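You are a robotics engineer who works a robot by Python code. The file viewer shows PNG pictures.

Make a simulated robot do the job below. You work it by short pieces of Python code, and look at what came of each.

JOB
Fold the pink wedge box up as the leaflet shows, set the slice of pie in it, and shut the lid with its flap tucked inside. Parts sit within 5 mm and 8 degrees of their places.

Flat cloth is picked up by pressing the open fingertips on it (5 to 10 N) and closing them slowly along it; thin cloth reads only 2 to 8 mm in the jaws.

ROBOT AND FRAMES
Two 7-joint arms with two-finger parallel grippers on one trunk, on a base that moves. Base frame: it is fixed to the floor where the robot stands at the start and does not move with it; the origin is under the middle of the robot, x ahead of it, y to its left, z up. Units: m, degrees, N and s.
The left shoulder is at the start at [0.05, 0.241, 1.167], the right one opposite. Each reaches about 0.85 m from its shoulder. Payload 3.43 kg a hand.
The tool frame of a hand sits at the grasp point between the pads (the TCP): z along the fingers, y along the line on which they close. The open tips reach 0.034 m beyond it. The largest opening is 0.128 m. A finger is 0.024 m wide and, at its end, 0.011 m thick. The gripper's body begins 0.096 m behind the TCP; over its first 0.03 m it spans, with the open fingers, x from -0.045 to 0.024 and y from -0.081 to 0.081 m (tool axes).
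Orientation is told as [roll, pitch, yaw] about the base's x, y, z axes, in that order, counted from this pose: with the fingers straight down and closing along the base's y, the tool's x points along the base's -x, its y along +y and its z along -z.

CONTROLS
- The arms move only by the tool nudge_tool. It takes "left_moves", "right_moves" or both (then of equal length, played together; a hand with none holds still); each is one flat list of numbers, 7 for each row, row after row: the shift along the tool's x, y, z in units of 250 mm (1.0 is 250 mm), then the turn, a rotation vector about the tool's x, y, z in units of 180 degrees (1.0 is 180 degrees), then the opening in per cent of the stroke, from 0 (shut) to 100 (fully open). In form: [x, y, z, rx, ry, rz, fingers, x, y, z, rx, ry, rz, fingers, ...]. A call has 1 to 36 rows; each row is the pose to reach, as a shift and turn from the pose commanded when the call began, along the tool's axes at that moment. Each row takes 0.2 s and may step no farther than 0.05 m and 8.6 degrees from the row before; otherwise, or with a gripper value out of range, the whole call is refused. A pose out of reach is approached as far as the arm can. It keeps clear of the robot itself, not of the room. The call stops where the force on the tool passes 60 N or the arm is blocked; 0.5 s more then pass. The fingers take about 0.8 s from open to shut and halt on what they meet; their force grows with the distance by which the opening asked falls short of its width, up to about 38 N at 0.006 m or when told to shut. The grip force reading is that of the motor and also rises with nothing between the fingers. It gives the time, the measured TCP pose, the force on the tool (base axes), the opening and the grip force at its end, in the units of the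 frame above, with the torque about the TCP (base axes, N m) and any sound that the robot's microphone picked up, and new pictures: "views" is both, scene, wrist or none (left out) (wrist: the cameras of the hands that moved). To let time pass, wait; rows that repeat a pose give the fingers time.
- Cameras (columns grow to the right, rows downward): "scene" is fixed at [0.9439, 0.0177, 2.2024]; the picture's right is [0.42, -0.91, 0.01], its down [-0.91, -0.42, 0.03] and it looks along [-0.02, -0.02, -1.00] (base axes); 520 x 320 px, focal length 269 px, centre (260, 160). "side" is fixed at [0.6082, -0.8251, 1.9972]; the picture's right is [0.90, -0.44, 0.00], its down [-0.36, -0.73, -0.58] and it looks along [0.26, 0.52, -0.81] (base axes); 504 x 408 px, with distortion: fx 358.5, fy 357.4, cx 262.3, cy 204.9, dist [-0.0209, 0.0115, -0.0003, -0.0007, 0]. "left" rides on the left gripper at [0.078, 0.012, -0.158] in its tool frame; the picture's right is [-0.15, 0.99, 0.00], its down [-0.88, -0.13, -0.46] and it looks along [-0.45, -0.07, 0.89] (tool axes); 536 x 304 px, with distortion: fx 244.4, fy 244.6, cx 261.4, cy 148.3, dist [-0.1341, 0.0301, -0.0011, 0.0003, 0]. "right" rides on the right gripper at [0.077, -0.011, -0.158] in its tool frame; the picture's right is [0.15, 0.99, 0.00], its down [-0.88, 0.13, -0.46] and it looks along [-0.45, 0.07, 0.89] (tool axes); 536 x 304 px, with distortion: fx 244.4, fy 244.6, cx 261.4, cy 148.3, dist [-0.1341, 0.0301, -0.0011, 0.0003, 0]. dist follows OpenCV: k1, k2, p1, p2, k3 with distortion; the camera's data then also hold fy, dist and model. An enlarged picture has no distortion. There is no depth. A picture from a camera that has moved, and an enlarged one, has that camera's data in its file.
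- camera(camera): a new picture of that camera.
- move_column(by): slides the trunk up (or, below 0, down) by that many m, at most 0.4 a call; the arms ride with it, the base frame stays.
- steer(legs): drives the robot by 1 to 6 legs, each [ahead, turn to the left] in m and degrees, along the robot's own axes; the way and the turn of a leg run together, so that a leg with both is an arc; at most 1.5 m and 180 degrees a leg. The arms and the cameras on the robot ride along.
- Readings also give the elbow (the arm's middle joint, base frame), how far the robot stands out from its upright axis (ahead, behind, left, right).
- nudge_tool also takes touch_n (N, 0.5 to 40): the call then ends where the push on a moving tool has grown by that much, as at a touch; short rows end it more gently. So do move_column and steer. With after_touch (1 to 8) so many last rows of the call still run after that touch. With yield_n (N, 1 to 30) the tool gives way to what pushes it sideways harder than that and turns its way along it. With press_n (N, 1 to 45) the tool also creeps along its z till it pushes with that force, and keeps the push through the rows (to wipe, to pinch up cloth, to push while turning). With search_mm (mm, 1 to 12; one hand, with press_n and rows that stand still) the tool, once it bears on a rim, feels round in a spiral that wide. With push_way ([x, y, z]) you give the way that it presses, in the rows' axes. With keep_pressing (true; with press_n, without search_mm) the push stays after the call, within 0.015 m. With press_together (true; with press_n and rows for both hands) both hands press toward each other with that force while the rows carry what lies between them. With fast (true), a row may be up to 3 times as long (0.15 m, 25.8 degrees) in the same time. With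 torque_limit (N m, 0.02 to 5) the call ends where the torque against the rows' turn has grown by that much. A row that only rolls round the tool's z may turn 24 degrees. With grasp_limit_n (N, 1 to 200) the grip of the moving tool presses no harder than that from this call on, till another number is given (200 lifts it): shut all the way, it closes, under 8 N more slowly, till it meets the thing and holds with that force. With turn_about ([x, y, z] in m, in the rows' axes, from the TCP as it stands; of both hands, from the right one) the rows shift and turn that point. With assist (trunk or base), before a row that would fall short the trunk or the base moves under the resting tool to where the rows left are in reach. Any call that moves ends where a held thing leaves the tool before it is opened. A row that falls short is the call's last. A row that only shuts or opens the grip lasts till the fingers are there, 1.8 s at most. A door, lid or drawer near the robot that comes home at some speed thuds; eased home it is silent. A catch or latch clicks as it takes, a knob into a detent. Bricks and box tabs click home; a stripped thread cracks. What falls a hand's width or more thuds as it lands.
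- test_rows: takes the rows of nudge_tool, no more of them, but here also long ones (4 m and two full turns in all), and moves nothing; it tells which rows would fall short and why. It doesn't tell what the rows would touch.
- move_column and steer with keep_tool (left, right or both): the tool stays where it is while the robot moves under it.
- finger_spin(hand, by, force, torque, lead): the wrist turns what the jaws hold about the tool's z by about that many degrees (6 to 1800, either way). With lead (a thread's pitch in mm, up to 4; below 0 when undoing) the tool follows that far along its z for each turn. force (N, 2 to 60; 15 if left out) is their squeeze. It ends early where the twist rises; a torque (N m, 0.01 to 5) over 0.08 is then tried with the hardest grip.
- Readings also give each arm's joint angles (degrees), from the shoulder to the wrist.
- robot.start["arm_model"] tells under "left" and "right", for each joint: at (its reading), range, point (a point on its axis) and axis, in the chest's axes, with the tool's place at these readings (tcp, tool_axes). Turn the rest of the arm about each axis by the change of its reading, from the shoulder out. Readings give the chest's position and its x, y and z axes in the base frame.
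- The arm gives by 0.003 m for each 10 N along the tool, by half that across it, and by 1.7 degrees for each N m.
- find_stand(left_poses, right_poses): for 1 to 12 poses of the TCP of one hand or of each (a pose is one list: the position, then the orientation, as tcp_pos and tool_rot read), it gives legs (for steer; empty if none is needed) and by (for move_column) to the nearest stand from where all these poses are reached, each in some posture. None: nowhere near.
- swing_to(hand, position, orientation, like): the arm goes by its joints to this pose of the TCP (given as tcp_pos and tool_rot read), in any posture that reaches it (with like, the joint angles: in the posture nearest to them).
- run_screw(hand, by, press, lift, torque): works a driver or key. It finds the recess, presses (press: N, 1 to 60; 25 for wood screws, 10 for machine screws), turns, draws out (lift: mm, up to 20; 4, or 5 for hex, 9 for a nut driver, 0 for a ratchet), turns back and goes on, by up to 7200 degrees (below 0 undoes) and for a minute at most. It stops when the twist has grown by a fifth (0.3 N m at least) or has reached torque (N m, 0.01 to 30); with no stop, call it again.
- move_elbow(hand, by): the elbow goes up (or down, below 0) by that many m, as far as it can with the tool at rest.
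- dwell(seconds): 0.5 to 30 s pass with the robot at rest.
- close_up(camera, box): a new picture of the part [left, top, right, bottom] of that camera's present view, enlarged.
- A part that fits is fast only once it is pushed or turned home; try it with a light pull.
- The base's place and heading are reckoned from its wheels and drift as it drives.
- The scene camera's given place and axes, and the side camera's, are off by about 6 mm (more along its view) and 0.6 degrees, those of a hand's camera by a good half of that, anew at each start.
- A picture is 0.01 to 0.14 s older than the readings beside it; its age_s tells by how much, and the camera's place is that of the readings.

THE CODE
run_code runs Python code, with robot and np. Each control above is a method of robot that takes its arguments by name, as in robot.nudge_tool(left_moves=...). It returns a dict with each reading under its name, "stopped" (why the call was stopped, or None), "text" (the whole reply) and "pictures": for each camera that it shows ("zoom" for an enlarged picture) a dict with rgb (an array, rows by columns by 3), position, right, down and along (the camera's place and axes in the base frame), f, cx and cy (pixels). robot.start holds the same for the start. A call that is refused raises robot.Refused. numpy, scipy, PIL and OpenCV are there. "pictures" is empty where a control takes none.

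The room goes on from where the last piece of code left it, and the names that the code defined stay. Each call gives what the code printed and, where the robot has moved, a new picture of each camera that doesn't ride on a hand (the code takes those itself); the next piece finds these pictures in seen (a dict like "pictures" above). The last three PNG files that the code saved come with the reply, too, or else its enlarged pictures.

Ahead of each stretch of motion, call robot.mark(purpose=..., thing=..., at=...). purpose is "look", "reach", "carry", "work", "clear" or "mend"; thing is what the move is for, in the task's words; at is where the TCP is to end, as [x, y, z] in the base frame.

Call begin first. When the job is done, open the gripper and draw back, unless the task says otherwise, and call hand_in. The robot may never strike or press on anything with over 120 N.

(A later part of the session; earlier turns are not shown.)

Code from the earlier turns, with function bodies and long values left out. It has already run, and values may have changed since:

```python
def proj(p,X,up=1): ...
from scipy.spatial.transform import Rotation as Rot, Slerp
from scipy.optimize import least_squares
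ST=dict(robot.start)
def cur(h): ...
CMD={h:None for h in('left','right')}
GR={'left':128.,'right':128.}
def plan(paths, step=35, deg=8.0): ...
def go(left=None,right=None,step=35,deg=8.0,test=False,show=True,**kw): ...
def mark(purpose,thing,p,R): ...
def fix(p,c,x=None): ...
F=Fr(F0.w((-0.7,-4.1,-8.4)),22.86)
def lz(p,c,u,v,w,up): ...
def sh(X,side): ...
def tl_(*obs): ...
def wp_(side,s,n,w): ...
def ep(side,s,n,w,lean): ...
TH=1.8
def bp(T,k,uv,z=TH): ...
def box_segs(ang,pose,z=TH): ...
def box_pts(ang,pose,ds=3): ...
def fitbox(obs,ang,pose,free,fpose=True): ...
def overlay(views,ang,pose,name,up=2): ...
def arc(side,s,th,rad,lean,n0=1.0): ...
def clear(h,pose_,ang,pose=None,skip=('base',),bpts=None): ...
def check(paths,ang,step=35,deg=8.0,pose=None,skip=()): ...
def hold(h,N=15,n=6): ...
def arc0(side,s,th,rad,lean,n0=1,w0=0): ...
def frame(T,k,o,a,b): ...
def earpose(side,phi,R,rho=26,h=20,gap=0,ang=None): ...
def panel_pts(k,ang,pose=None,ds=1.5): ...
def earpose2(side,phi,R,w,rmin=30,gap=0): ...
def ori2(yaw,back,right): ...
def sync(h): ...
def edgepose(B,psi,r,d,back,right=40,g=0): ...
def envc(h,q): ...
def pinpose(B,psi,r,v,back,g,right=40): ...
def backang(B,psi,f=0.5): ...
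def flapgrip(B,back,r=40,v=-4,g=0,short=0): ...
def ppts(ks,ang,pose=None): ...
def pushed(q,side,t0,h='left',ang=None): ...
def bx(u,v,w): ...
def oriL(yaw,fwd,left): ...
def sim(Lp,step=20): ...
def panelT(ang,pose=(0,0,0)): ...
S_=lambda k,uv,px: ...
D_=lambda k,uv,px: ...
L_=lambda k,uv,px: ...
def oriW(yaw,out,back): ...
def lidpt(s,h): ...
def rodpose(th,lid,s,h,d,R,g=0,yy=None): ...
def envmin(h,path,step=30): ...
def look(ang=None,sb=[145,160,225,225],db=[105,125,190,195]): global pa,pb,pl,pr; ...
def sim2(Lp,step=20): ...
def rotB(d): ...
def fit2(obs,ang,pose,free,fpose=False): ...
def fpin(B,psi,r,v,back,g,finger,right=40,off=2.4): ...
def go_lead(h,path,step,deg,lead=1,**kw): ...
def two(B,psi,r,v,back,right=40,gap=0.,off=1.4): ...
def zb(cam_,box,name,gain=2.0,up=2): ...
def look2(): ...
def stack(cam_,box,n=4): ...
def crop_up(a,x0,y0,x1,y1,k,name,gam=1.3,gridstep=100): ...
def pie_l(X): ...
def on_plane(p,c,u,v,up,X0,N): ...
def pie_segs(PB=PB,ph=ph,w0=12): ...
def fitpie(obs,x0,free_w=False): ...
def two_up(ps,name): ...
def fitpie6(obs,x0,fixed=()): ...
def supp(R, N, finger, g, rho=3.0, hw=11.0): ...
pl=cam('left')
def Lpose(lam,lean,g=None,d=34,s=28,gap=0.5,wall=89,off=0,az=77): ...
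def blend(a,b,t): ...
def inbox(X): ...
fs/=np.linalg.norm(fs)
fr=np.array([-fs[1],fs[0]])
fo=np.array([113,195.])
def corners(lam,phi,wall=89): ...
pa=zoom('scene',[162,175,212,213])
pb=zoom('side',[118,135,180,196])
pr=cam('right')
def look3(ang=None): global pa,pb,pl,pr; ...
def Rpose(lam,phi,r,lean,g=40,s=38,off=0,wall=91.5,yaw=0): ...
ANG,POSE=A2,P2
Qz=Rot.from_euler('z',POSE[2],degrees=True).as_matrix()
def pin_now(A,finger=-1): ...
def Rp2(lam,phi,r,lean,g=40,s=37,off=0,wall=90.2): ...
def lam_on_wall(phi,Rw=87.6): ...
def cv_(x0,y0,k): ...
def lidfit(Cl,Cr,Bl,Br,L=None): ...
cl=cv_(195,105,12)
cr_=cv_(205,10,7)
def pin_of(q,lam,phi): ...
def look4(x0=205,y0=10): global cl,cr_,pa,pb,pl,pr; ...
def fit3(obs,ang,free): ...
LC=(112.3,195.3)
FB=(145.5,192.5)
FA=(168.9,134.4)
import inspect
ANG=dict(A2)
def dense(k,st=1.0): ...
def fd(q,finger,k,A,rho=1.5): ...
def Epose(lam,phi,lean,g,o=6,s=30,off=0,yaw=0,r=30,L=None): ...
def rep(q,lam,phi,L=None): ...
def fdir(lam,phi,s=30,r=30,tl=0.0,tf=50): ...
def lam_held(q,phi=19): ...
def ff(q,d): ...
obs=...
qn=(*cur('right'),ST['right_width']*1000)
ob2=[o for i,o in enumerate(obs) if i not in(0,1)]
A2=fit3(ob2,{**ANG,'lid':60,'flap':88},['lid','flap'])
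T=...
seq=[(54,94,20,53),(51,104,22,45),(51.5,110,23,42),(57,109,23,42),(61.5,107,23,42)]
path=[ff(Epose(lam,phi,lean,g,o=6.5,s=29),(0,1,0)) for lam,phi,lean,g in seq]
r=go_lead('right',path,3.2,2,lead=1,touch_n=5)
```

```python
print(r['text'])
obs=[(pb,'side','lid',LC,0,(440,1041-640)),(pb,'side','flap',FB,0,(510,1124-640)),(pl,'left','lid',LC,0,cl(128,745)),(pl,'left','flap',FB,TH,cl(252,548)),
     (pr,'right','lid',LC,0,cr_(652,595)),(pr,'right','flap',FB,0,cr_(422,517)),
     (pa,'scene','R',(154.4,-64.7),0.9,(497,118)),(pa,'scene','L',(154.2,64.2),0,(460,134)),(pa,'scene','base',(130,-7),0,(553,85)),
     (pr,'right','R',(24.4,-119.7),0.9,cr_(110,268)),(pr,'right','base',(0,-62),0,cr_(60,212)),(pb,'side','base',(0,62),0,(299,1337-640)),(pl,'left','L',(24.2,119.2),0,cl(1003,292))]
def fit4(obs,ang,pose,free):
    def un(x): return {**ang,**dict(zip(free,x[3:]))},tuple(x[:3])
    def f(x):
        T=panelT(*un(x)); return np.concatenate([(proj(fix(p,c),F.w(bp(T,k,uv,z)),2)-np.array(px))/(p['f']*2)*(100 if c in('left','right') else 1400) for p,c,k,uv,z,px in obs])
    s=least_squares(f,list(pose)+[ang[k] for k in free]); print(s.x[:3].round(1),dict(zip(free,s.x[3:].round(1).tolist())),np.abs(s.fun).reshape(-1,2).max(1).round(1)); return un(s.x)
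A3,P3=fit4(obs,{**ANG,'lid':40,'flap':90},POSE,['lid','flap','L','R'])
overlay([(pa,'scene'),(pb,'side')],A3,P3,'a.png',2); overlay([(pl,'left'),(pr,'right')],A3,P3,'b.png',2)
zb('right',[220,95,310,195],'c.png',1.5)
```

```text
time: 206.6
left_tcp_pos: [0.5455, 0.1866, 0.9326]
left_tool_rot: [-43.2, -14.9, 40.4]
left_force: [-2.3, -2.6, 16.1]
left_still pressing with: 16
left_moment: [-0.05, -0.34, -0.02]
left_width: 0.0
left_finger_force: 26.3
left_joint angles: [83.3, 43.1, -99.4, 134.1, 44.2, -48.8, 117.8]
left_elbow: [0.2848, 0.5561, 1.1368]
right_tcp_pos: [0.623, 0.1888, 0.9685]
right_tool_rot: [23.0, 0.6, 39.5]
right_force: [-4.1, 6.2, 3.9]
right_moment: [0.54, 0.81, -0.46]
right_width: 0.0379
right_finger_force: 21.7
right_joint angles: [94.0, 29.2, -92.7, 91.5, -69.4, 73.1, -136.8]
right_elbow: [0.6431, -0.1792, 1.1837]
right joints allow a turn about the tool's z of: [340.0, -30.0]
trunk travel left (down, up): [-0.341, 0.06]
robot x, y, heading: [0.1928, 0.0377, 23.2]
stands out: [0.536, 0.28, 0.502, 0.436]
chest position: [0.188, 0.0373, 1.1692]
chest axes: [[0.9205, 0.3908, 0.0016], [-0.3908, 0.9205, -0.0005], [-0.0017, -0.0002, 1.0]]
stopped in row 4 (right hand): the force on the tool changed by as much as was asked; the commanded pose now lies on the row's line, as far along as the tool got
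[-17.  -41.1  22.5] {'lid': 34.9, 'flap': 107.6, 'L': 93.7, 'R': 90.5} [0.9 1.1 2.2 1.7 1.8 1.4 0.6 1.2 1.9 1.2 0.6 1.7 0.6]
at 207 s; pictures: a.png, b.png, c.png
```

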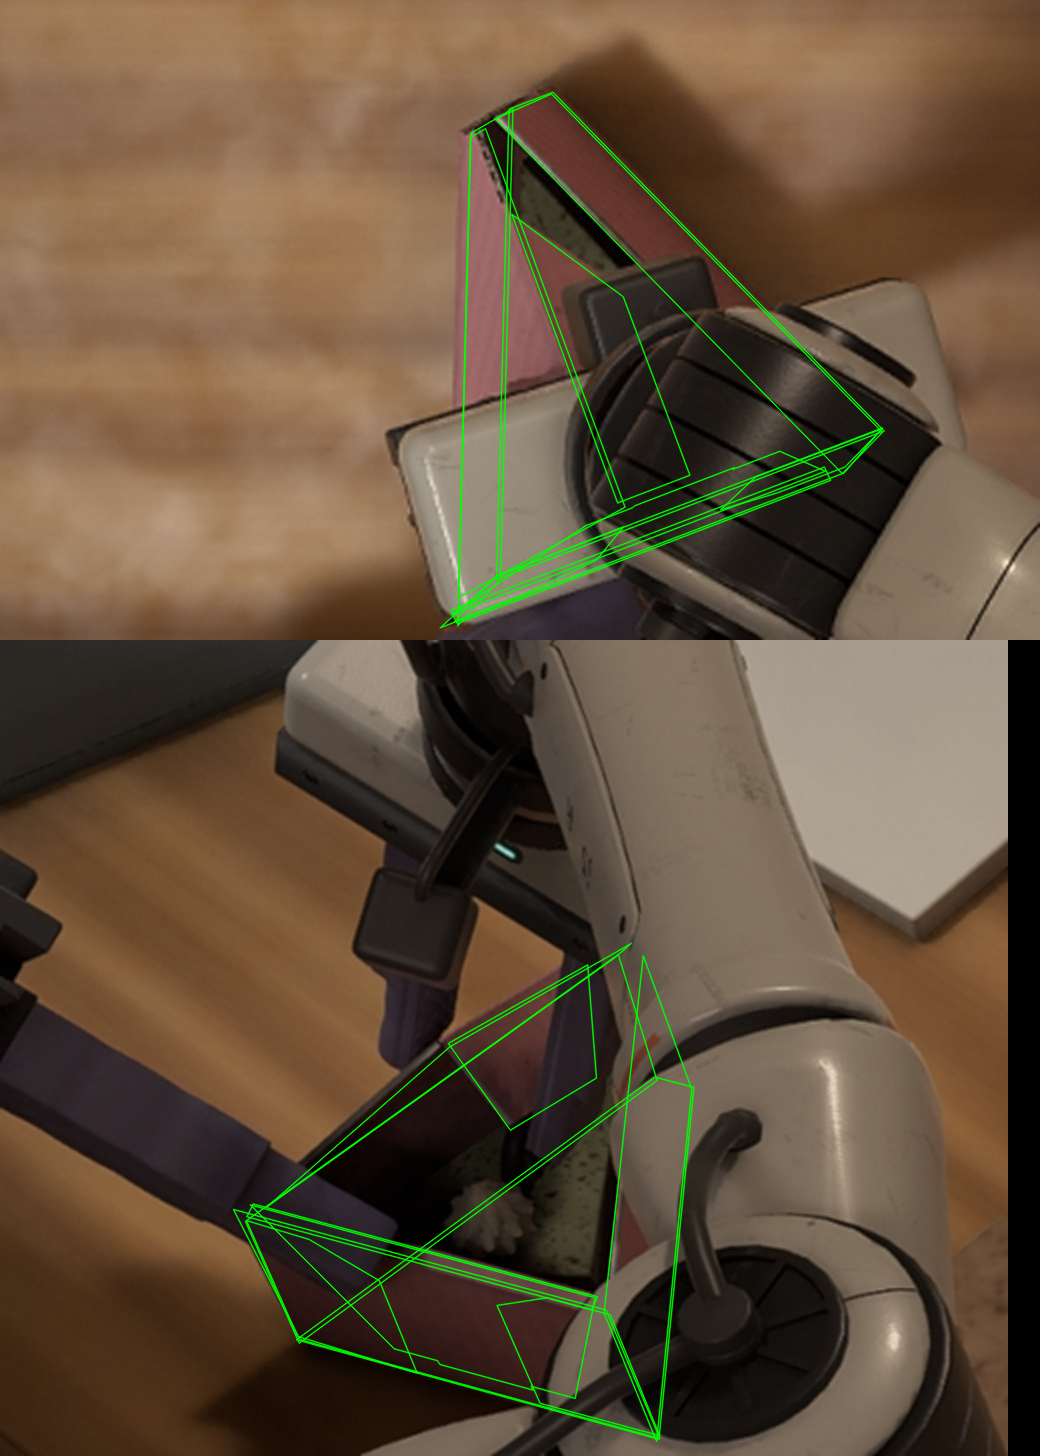

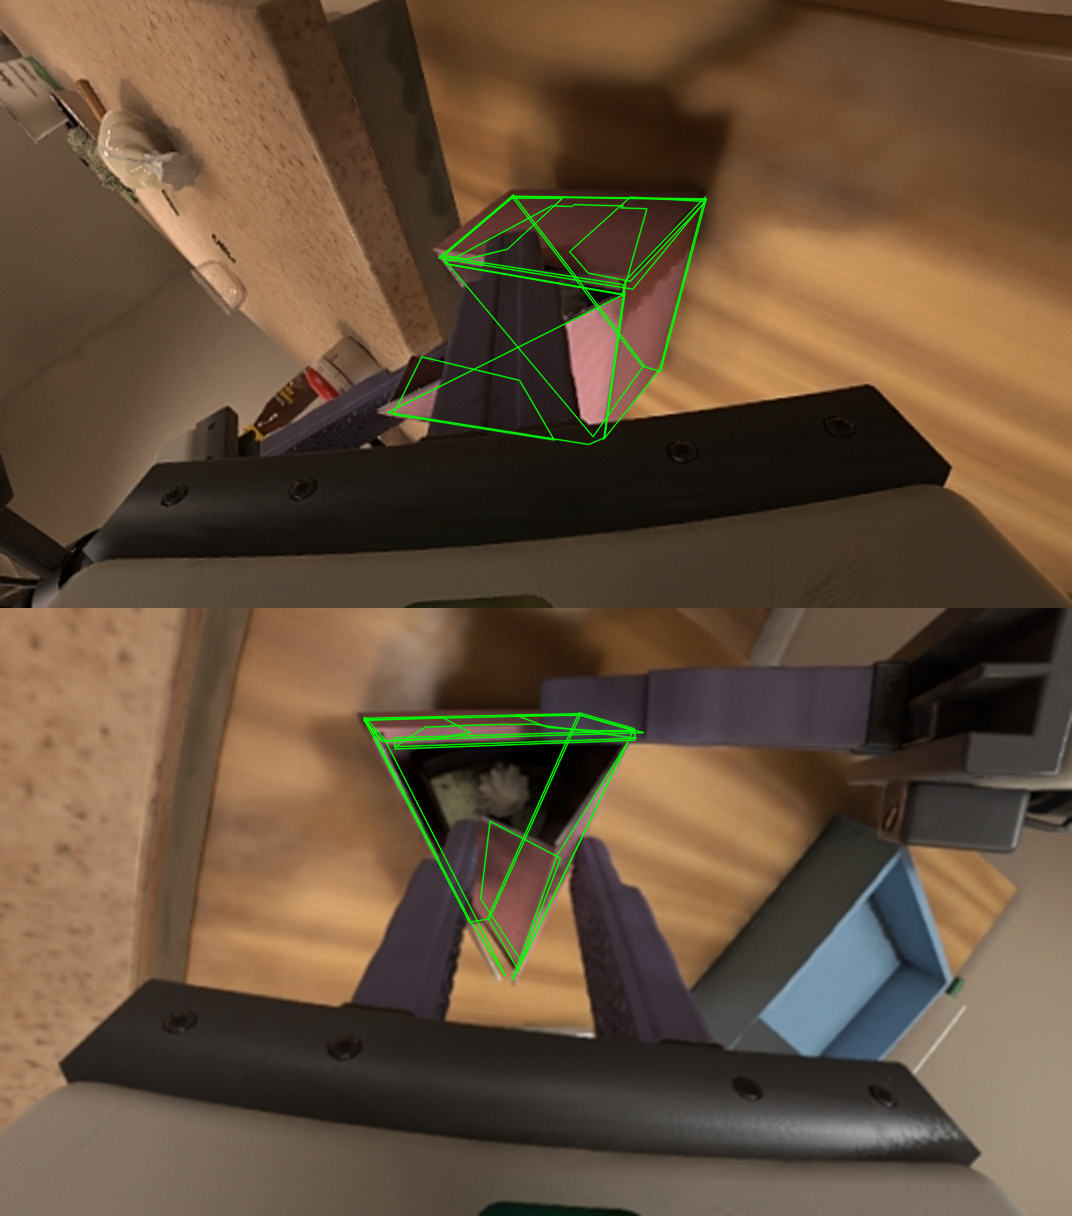

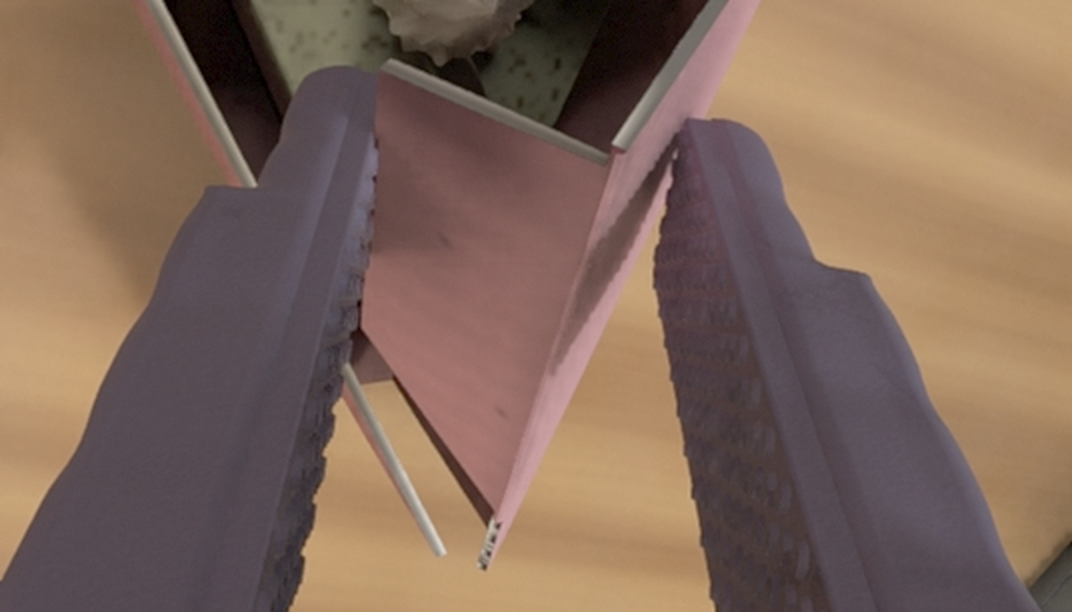

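```python
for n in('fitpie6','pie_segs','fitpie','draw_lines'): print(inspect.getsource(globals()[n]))
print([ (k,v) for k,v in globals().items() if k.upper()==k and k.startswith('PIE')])
pz=zb('right',[175,45,320,125],'a.png',2.2); pz2=zb('side',[138,160,162,186],'b.png',2.0); pz3=zb('scene',[178,179,196,194],'c.png',1.8)
```

```text
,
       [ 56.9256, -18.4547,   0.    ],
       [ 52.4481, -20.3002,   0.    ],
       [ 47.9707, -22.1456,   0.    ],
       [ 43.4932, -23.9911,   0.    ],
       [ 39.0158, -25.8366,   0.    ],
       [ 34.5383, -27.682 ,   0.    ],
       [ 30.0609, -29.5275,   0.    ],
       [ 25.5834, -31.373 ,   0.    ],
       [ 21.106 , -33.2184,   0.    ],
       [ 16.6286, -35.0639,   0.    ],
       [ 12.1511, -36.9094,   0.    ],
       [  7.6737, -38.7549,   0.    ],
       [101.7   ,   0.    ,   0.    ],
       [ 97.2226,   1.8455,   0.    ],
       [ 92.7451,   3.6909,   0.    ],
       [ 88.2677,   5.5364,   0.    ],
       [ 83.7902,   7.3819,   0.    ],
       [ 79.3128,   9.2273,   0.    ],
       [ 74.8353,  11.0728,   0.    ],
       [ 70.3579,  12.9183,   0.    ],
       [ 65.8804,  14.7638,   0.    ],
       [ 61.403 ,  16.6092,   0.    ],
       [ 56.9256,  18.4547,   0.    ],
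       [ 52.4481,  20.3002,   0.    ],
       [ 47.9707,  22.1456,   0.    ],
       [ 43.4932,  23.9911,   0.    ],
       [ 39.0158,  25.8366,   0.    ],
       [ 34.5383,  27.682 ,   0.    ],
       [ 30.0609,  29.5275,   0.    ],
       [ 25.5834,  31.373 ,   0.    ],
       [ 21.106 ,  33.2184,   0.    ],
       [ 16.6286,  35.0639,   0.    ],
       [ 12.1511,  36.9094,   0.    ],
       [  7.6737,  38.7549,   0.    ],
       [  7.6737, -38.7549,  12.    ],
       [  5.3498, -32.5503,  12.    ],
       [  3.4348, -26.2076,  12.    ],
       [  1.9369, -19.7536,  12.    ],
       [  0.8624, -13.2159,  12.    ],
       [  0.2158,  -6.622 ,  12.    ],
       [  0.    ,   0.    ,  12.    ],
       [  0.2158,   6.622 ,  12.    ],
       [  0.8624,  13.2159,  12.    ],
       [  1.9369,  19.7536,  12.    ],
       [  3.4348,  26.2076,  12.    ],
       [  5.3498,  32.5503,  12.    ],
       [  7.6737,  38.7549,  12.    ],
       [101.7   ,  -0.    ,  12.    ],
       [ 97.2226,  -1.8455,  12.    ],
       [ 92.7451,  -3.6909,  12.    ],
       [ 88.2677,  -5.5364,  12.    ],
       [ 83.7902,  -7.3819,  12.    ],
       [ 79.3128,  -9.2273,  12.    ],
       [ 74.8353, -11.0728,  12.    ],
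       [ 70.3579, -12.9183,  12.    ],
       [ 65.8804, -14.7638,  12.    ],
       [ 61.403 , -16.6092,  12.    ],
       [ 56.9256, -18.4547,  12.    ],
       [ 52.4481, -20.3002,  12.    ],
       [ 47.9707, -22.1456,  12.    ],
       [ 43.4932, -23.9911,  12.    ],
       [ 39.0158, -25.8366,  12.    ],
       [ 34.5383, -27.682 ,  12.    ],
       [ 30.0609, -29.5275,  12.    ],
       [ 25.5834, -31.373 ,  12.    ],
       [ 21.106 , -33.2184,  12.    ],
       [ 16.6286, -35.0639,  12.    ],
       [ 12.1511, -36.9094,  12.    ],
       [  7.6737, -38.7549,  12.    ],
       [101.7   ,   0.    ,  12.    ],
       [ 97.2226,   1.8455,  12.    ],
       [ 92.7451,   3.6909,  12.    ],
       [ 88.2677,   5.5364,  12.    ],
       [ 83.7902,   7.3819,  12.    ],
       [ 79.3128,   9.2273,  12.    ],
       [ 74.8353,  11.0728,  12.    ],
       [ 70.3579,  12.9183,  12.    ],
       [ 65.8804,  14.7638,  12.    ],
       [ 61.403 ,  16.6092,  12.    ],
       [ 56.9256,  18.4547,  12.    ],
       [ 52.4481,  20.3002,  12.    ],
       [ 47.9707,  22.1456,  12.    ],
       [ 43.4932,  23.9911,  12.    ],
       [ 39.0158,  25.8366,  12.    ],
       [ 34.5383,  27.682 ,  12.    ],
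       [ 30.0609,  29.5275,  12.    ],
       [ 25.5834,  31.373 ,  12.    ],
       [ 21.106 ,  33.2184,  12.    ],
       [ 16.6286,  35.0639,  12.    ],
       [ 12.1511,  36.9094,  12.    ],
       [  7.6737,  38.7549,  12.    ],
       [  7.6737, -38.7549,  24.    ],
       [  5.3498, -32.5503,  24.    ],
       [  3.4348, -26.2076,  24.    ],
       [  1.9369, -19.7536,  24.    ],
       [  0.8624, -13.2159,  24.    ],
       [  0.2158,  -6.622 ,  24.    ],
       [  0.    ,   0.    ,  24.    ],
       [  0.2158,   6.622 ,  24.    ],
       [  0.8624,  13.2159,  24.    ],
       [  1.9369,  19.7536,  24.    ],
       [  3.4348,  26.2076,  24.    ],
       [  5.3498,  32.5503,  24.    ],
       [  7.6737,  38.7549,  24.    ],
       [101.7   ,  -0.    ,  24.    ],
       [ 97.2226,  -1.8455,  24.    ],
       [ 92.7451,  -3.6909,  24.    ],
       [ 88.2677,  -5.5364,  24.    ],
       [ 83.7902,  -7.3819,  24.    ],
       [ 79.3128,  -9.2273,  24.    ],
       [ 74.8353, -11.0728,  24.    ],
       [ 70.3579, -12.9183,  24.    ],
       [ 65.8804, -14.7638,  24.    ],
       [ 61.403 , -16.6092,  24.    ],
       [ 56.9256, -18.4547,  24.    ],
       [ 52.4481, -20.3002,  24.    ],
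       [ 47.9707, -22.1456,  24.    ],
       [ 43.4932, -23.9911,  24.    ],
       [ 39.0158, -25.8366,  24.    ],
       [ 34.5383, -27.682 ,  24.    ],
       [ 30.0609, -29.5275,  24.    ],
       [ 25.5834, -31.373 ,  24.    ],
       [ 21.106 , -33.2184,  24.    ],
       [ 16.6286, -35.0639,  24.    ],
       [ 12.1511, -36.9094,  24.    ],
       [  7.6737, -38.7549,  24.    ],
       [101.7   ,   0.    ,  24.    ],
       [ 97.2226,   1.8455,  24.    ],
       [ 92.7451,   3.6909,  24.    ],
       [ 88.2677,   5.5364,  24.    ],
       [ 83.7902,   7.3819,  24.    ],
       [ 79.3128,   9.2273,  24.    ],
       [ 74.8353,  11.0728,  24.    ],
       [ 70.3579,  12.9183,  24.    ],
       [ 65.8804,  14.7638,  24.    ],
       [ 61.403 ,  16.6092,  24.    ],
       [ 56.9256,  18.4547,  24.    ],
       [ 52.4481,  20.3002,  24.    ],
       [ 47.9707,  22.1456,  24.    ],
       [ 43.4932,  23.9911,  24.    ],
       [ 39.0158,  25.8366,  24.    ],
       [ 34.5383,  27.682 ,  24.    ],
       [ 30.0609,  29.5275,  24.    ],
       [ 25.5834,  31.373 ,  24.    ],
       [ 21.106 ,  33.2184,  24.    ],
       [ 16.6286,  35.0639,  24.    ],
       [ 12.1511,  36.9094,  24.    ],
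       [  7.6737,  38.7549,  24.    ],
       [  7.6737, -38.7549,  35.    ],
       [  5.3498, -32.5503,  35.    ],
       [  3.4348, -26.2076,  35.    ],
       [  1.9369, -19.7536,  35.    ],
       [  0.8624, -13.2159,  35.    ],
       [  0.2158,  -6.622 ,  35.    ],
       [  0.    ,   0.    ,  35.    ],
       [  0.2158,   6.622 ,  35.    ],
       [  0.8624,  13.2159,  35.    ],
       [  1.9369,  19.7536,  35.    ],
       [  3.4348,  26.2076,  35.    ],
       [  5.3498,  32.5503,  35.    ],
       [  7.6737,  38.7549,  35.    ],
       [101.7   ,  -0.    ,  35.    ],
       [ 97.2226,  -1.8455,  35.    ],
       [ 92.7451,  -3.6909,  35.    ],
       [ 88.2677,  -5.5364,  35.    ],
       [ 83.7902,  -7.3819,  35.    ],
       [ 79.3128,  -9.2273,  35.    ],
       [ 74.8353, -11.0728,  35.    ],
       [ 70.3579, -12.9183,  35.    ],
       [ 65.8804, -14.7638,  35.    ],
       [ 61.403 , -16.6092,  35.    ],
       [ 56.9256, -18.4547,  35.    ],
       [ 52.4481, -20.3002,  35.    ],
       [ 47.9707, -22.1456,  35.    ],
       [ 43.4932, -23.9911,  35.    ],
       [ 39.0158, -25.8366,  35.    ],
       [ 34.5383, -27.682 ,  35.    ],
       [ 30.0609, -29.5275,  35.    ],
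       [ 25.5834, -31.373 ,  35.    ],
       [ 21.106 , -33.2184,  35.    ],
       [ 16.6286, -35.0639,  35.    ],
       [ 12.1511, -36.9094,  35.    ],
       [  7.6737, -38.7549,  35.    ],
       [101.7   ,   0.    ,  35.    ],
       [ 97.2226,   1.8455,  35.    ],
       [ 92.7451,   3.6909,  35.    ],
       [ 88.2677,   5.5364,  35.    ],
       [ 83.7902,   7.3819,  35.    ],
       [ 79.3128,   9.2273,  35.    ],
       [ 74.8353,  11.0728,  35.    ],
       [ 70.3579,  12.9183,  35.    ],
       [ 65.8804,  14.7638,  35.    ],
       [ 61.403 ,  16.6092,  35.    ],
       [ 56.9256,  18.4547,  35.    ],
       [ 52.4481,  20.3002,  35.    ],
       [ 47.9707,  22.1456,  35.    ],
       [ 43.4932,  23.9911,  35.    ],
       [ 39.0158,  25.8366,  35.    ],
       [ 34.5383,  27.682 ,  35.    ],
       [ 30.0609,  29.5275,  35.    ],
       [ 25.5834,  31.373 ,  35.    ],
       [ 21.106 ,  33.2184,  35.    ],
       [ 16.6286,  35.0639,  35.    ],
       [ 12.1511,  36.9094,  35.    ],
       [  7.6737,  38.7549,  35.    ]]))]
at 207 s; pictures: a.png, b.png, c.png
```

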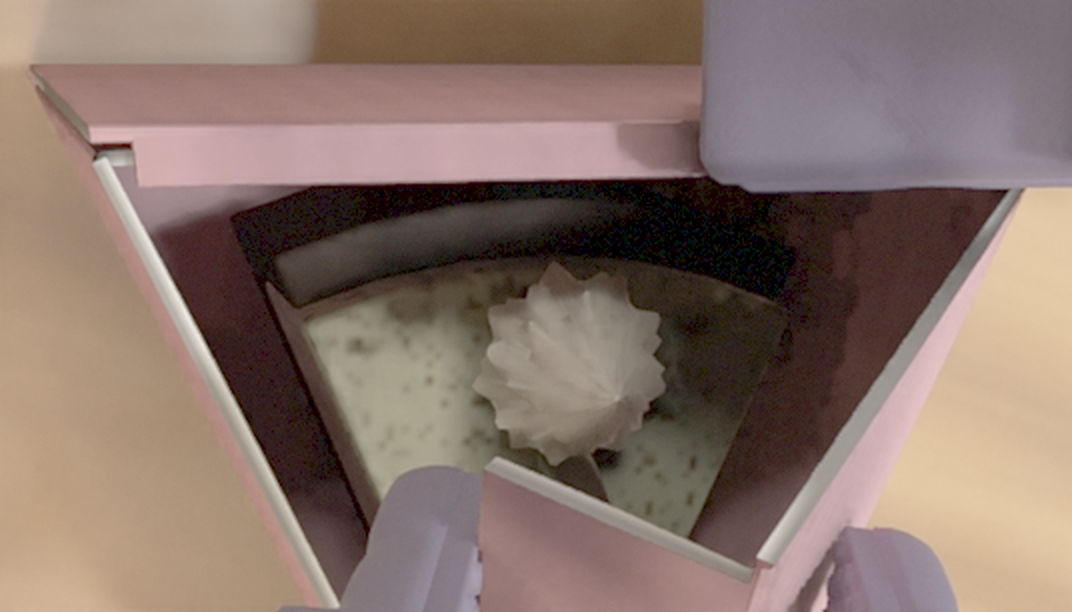

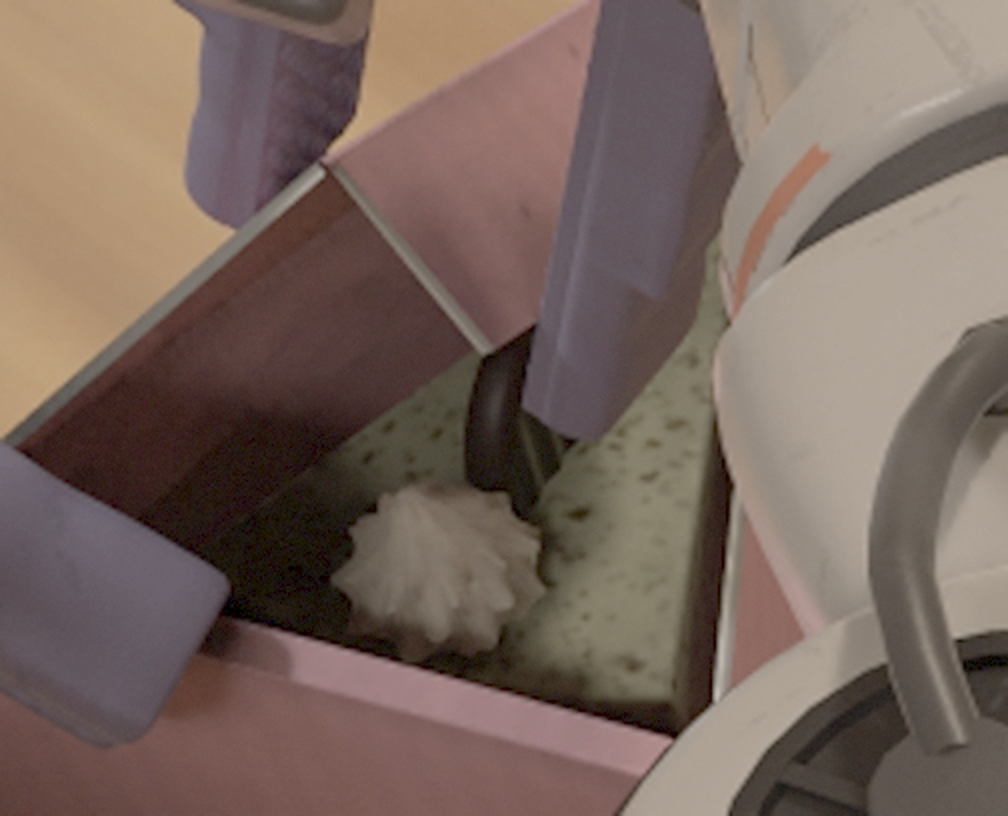

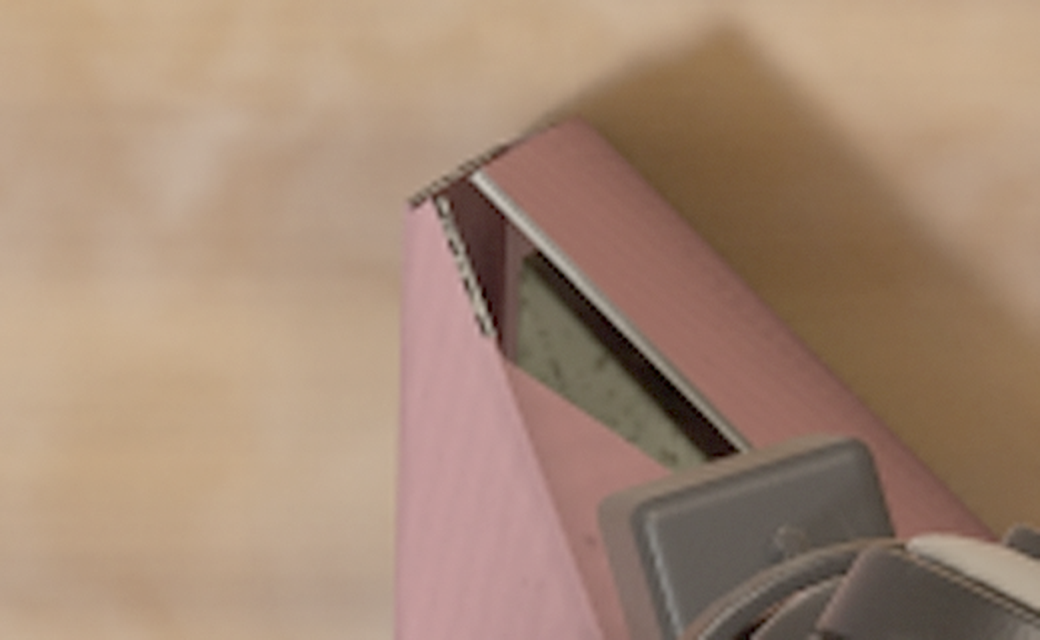

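```python
def hit(p,c,px,w,up=2):
    q=fix(p,c); x=((px[0]+.5)/up-.5-q['cx'])/q['f']; y=((px[1]+.5)/up-.5-q['cy'])/q.get('fy',q['f'])
    d=F.R.T@(np.array(q['along'])+x*np.array(q['right'])+y*np.array(q['down'])); o=F.l(q['position']); return o+d*(w-o[2])/d[2]
def inb(X,P): return Rot.from_euler('z',-P[2],degrees=True).apply(np.array(X)-[P[0],P[1],0])
pz['st']=dict(ST)
for nm,px,w in[('backtop corner',(90,127),65.5),('backtop mid',(695,121),65.5),('strip front',(138,187),66),('strip front2',(695,177),66),('Rtop rear',(102,160),63.5),('Rtop',(333,605),63.5),('base c',(30,66),0),('base m',(695,65),0),('Ltop rear',(1015,192),65),('fill R',(302,320),35),('fill L',(787,312),35),('fill R2',(375,490),35),('fill L2',(692,537),35),('fill back',(545,254),35),('rosette',(617,398),57),('crust R',(230,215),2)]:
    print(nm,inb(hit(pz,'right',px,w),P3).round(1))
for nm,px,w in[('Rtop',(477,177),63.5),('Rtop2',(748,450),63.5),('Ltop',(412,205),63.5),('baseR',(578,114),0),('baseR2',(980,510),0),('tip',(526,256),35),('pieR',(708,460),35),('pieL',(517,360),35)]:
    print(nm,inb(hit(pz3,'scene',px,w),P3).round(1))
```

```text
backtop corner [ -4.7 -64.9  65.5]
backtop mid [-4.   5.2 65.5]
strip front [  1.4 -60.6  66. ]
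strip front2 [ 2.4  5.4 66. ]
Rtop rear [ -1.  -63.8  63.5]
Rtop [ 54.1 -40.9  63.5]
base c [ -1.9 -64.3   0. ]
base m [-1.3 35.3  0. ]
Ltop rear [ 5.9 52.9 65. ]
fill R [ 25.3 -36.6  35. ]
fill L [28.5 36.4 35. ]
fill R2 [ 50.1 -27.4  35. ]
fill L2 [62.9 23.  35. ]
fill back [18.2 -2.3 35. ]
rosette [32.2  0.1 57. ]
crust R [ 18.3 -39.    2. ]
Rtop [129.2  -6.4  63.5]
Rtop2 [ 76.5 -29.2  63.5]
Ltop [128.8   4.2  63.5]
baseR [132.   -6.8   0. ]
baseR2 [ 51.1 -42.8   0. ]
tip [114.9  -0.9  35. ]
pieR [ 75.7 -15.3  35. ]
pieL [100.5   6.2  35. ]
at 207 s; pictures: none, as the robot has not moved
```

```python
CMD['right']=path[1][:2]; GR['right']=42
POSE=P3; Qz=Rot.from_euler('z',POSE[2],degrees=True).as_matrix(); ANG={**A3,'L':91.0,'B':88}
qn=(*cur('right'),37.9); rep(qn,34.9,107.6,93.7); print(inbox(CMD['right'][0]),inbox(cur('left')[0]))
def state(q,L=None):
    L=L or ANG['L']
    for lam in np.arange(90,25,-0.5):
        if fd(q,1,'lid',{**ANG,'L':L,'lid':lam})<=0: break
    for phi in np.arange(125,30,-1.0):
        if fd(q,-1,'flap',{**ANG,'L':L,'lid':lam,'flap':phi})<=0: break
    return float(lam),float(phi)
for lean in(6,8,10,12): 
    q=Epose(55,80,lean,50,o=5,s=29,yaw=-2); rep(q,55,80); print(state(q))
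tgt=Epose(55,80,9,50,o=5,s=29,yaw=-2)
w0=(CMD['right'][0],CMD['right'][1],50)
for q in plan({'right':[w0,tgt]},4,3)['right']: s_=state(q); rep(q,*s_)
```

```text
(34.9, 107.6) [42.9 -9.6 93.6] Rf: flap 0.8 wall 21.1 | Lf: lid -0.7 | A,B [(3.6, 15.2), (14.9, 50.5)] hh 38.4
[ 40.5992 -14.2125  91.3277] [-9.8045  6.9655 65.0484]
(55, 80) [ 48.  -25.8  83. ] Rf: flap 0.2 wall 19.6 | Lf: lid -2.3 | A,B [(-9.5, 4.9), (-4.3, 30.2)] hh 38.8
(58.5, 79.0)
(55, 80) [ 48.  -25.7  83.9] Rf: flap 0.2 wall 19.5 | Lf: lid -1.5 | A,B [(-9.5, 4.9), (-4.3, 30.2)] hh 39.5
(56.5, 81.0)
(55, 80) [ 48.  -25.6  84.8] Rf: flap 0.2 wall 19.5 | Lf: lid -0.2 | A,B [(-9.5, 4.9), (-4.3, 30.2)] hh 39.9
(55.0, 79.0)
(55, 80) [ 48.  -25.5  85.7] Rf: flap 0.2 wall 19.4 | Lf: lid 1.2 | A,B [(-9.5, 4.9), (-4.3, 30.2)] hh 40.3
(53.5, 76.0)
(41.0, 31.0) [ 40.6 -14.2  91.3] Rf: flap 8.2 wall 17.1 | Lf: lid -0.2 | A,B [(-17.0, 39.9), (-6.7, 73.1)] hh 36.0
(43.5, 31.0) [ 42.1 -16.5  89.9] Rf: flap 4.3 wall 17.2 | Lf: lid -0.3 | A,B [(-18.2, 37.4), (-8.9, 69.3)] hh 36.5
(46.5, 77.0) [ 43.6 -18.8  88.5] Rf: flap -0.1 wall 17.5 | Lf: lid -0.2 | A,B [(-9.7, 14.8), (-1.7, 45.3)] hh 37.3
(49.5, 81.0) [ 45.1 -21.1  87.1] Rf: flap -0.2 wall 18.2 | Lf: lid -0.2 | A,B [(-8.5, 10.4), (-1.6, 39.2)] hh 38.2
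(52.5, 82.0) [ 46.6 -23.3  85.7] Rf: flap -0.0 wall 19.0 | Lf: lid -0.3 | A,B [(-8.4, 6.9), (-2.5, 33.9)] hh 38.8
(56.0, 81.0) [ 48.  -25.6  84.3] Rf: flap -0.0 wall 19.5 | Lf: lid 0.0 | A,B [(-9.1, 3.5), (-4.2, 28.2)] hh 39.7
at 207 s; pictures: none, as the robot has not moved
```

```python
def lamL(q,L=None):
    L=L or ANG['L']
    for lam in np.arange(92,25,-0.5):
        if fd(q,1,'lid',{**ANG,'L':L,'lid':lam})<=0: return float(lam)
G=54
for lam in(58,62):
  for lean in(-2,0,2,4): 
    q=Epose(lam,52,lean,G,o=5,s=29,yaw=-2,off=4); rep(q,lam,52); print(lamL(q))
tgt=Epose(61,52,2,G,o=5,s=29,yaw=-2,off=4)
w0=(CMD['right'][0],CMD['right'][1],G)
for q in plan({'right':[w0,tgt]},6,4)['right']: rep(q,lamL(q),48)
for lam,phi,lean in[(61,52,2),(59,68,5),(57,84,6),(54,100,6),(53.5,103,6),(58,102,6),(62,102,6)]:
    q=Epose(lam,phi,lean,G,o=5,s=29,yaw=-2); rep(q,lam,phi); print('   ',*fdir(lam,phi,tl=8,tf=30))
```

```text
(58, 52) [ 54.4 -37.7  85. ] Rf: flap 4.0 wall 31.3 | Lf: lid -3.7 | A,B [(-19.7, 11.8), (-15.2, 35.1)] hh 45.1
63.5
(58, 52) [ 54.4 -37.4  85.8] Rf: flap 4.0 wall 31.1 | Lf: lid -2.6 | A,B [(-19.7, 11.8), (-15.2, 35.1)] hh 45.7
61.5
(58, 52) [ 54.4 -37.2  86.5] Rf: flap 4.0 wall 30.9 | Lf: lid -1.7 | A,B [(-19.7, 11.8), (-15.2, 35.1)] hh 46.2
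60.0
(58, 52) [ 54.4 -36.9  87.3] Rf: flap 4.0 wall 30.6 | Lf: lid -0.2 | A,B [(-19.7, 11.8), (-15.2, 35.1)] hh 46.6
58.0
(62, 52) [ 53.7 -39.4  78.3] Rf: flap 3.9 wall 27.2 | Lf: lid -5.1 | A,B [(-20.1, 7.2), (-16.7, 27.8)] hh 42.8
71.0
(62, 52) [ 53.7 -39.1  79.1] Rf: flap 3.9 wall 27.0 | Lf: lid -4.8 | A,B [(-20.1, 7.2), (-16.7, 27.8)] hh 43.3
69.0
(62, 52) [ 53.7 -38.9  79.9] Rf: flap 4.0 wall 26.8 | Lf: lid -3.6 | A,B [(-20.1, 7.2), (-16.7, 27.8)] hh 43.8
67.0
(62, 52) [ 53.7 -38.7  80.7] Rf: flap 4.0 wall 26.5 | Lf: lid -2.6 | A,B [(-20.1, 7.2), (-16.7, 27.8)] hh 44.4
65.5
(39.0, 48) [ 40.6 -14.2  91.3] Rf: flap 9.7 wall 16.3 | Lf: lid -0.3 | A,B [(-15.2, 34.4), (-4.1, 68.7)] hh 36.0
(43.0, 48) [ 42.8 -18.3  89.7] Rf: flap 5.2 wall 16.9 | Lf: lid -0.3 | A,B [(-16.7, 30.2), (-7.3, 62.5)] hh 37.4
(47.5, 48) [ 45.  -22.3  88.1] Rf: flap 0.8 wall 18.7 | Lf: lid -0.1 | A,B [(-18.2, 25.4), (-10.4, 55.2)] hh 39.0
(52.0, 48) [ 47.2 -26.4  86.4] Rf: flap -1.6 wall 20.1 | Lf: lid -0.0 | A,B [(-19.5, 20.4), (-13.2, 47.5)] hh 40.3
(56.5, 48) [ 49.4 -30.4  84.8] Rf: flap -2.0 wall 22.0 | Lf: lid -0.0 | A,B [(-20.4, 15.3), (-15.5, 39.6)] hh 41.8
(61.0, 48) [ 51.6 -34.4  83.2] Rf: flap -1.2 wall 24.6 | Lf: lid -0.0 | A,B [(-21.1, 10.1), (-17.4, 31.4)] hh 43.1
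(65.5, 48) [ 53.9 -38.5  81.5] Rf: flap 2.1 wall 27.7 | Lf: lid 0.0 | A,B [(-21.5, 4.9), (-18.9, 23.0)] hh 44.5
(61, 52) [ 54.  -34.5  81.7] Rf: flap 0.2 wall 25.4 | Lf: lid -1.8 | A,B [(-20.1, 8.4), (-16.4, 29.6)] hh 44.2
    [ 42.4 -61.   87.9] [-0.8  1.1 -0.3]
(59, 68) [ 50.5 -29.4  80.2] Rf: flap 0.2 wall 19.5 | Lf: lid -2.1 | A,B [(-14.6, 4.4), (-10.5, 27.1)] hh 40.4
    [ 38.9 -56.3  85. ] [-0.6  1.  -0.2]
(57, 84) [ 46.8 -23.1  79. ] Rf: flap 0.2 wall 15.2 | Lf: lid -2.0 | A,B [(-7.7, 1.6), (-3.2, 25.7)] hh 36.3
    [ 35.3 -50.   83.3] [-0.5  0.9 -0.2]
(54, 100) [ 43.6 -15.2  80.4] Rf: flap 0.2 wall 15.5 | Lf: lid -0.2 | A,B [(0.2, 1.5), (5.5, 27.5)] hh 32.9
    [ 32.1 -42.2  84.6] [-0.4  0.9 -0.3]
(53.5, 103) [ 43.1 -13.7  80.7] Rf: flap 0.2 wall 15.7 | Lf: lid 0.4 | A,B [(1.7, 1.5), (7.2, 27.9)] hh 32.4
    [ 31.5 -40.6  84.9] [-0.4  0.9 -0.3]
(58, 102) [ 42.7 -15.5  74.3] Rf: flap 0.2 wall 9.5 | Lf: lid -2.4 | A,B [(1.2, -2.6), (5.4, 20.9)] hh 30.6
    [ 31.1 -42.4  78.6] [-0.4  0.9 -0.2]
(62, 102) [ 42.3 -16.3  68.4] Rf: flap 0.2 wall 3.7 | Lf: lid -4.4 | A,B [(1.5, -6.4), (4.6, 14.4)] hh 28.8
    [ 30.8 -43.2  72.8] [-0.4  0.9 -0.2]
at 207 s; pictures: none, as the robot has not moved
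```

```python
G=60
tgt=Epose(58,52,1,G,o=5,s=29,yaw=-2,off=2)
w0=(CMD['right'][0]+Qz@[0,-3,0],CMD['right'][1],G)
ps_=plan({'right':[w0,tgt]},5,3.5)['right']; ok=True
for q in ps_:
    l=lamL(q); rep(q,l,51); ok&=fd(q,-1,'flap',{**ANG,'lid':l,'flap':51})>-1.6
if ok:
    mark('mend','tuck flap of the lid',tgt[0],tgt[1])
    r=go(right=[(CMD['right'][0]+Qz@[0,1.5,0.5],CMD['right'][1],50),(CMD['right'][0],CMD['right'][1],G),w0,tgt],step=5,deg=3.5)
    print(inbox(cur('right')[0]).round(1),inbox(tgt[0]).round(1),(Qz.T@F.R.T@ST['right_force']).round(1)); look4(170,20)
```

```text
(38.5, 51) [ 40.6 -17.2  91.3] Rf: flap 15.7 wall 15.4 | Lf: lid -0.1 | A,B [(-14.6, 33.6), (-3.3, 68.1)] hh 36.5
(40.5, 51) [ 42.6 -19.4  90.6] Rf: flap 12.6 wall 17.5 | Lf: lid -0.1 | A,B [(-15.4, 31.5), (-4.9, 65.1)] hh 38.0
(42.5, 51) [ 44.6 -21.5  89.9] Rf: flap 9.7 wall 19.7 | Lf: lid -0.2 | A,B [(-16.1, 29.4), (-6.4, 62.0)] hh 39.1
(45.0, 51) [ 46.6 -23.7  89.1] Rf: flap 6.5 wall 21.5 | Lf: lid -0.1 | A,B [(-16.9, 26.8), (-8.2, 58.0)] hh 40.5
(47.5, 51) [ 48.6 -25.8  88.4] Rf: flap 4.4 wall 23.4 | Lf: lid -0.2 | A,B [(-17.7, 24.1), (-9.9, 53.9)] hh 41.9
(50.5, 51) [ 50.6 -28.   87.7] Rf: flap 2.7 wall 25.4 | Lf: lid -0.0 | A,B [(-18.5, 20.8), (-11.7, 48.8)] hh 43.1
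(53.5, 51) [ 52.6 -30.1  87. ] Rf: flap 2.1 wall 27.7 | Lf: lid 0.0 | A,B [(-19.2, 17.4), (-13.4, 43.6)] hh 44.4
(56.5, 51) [ 54.6 -32.3  86.2] Rf: flap 2.5 wall 30.0 | Lf: lid 0.0 | A,B [(-19.7, 14.0), (-14.8, 38.3)] hh 45.3
t 209.1 stopped: None ["right joints allow a turn about the tool's z of: [330.0, -40.0]"]
  left tip [-26.1 -35.9  64.8] z [ 0.389 -0.593 -0.705] F [ 1.2  0.3 14.5] g 0.0 gf 26.0 q [83, 43, -99, 134, 44, -49, 118]
  right tip [ 46.4 -49.7  88.3] z [-0.006  0.015 -1.   ] F [-1.   0.8  4.2] g 61.3 gf 5.5 q [101, 16, -99, 86, -78, 84, -132]
[ 55.3 -32.2  88.3] [ 54.6 -32.3  86.2] [-0.6  1.1  4.2]
at 209 s; pictures: scene, side, a.png, b.png, c.png
```

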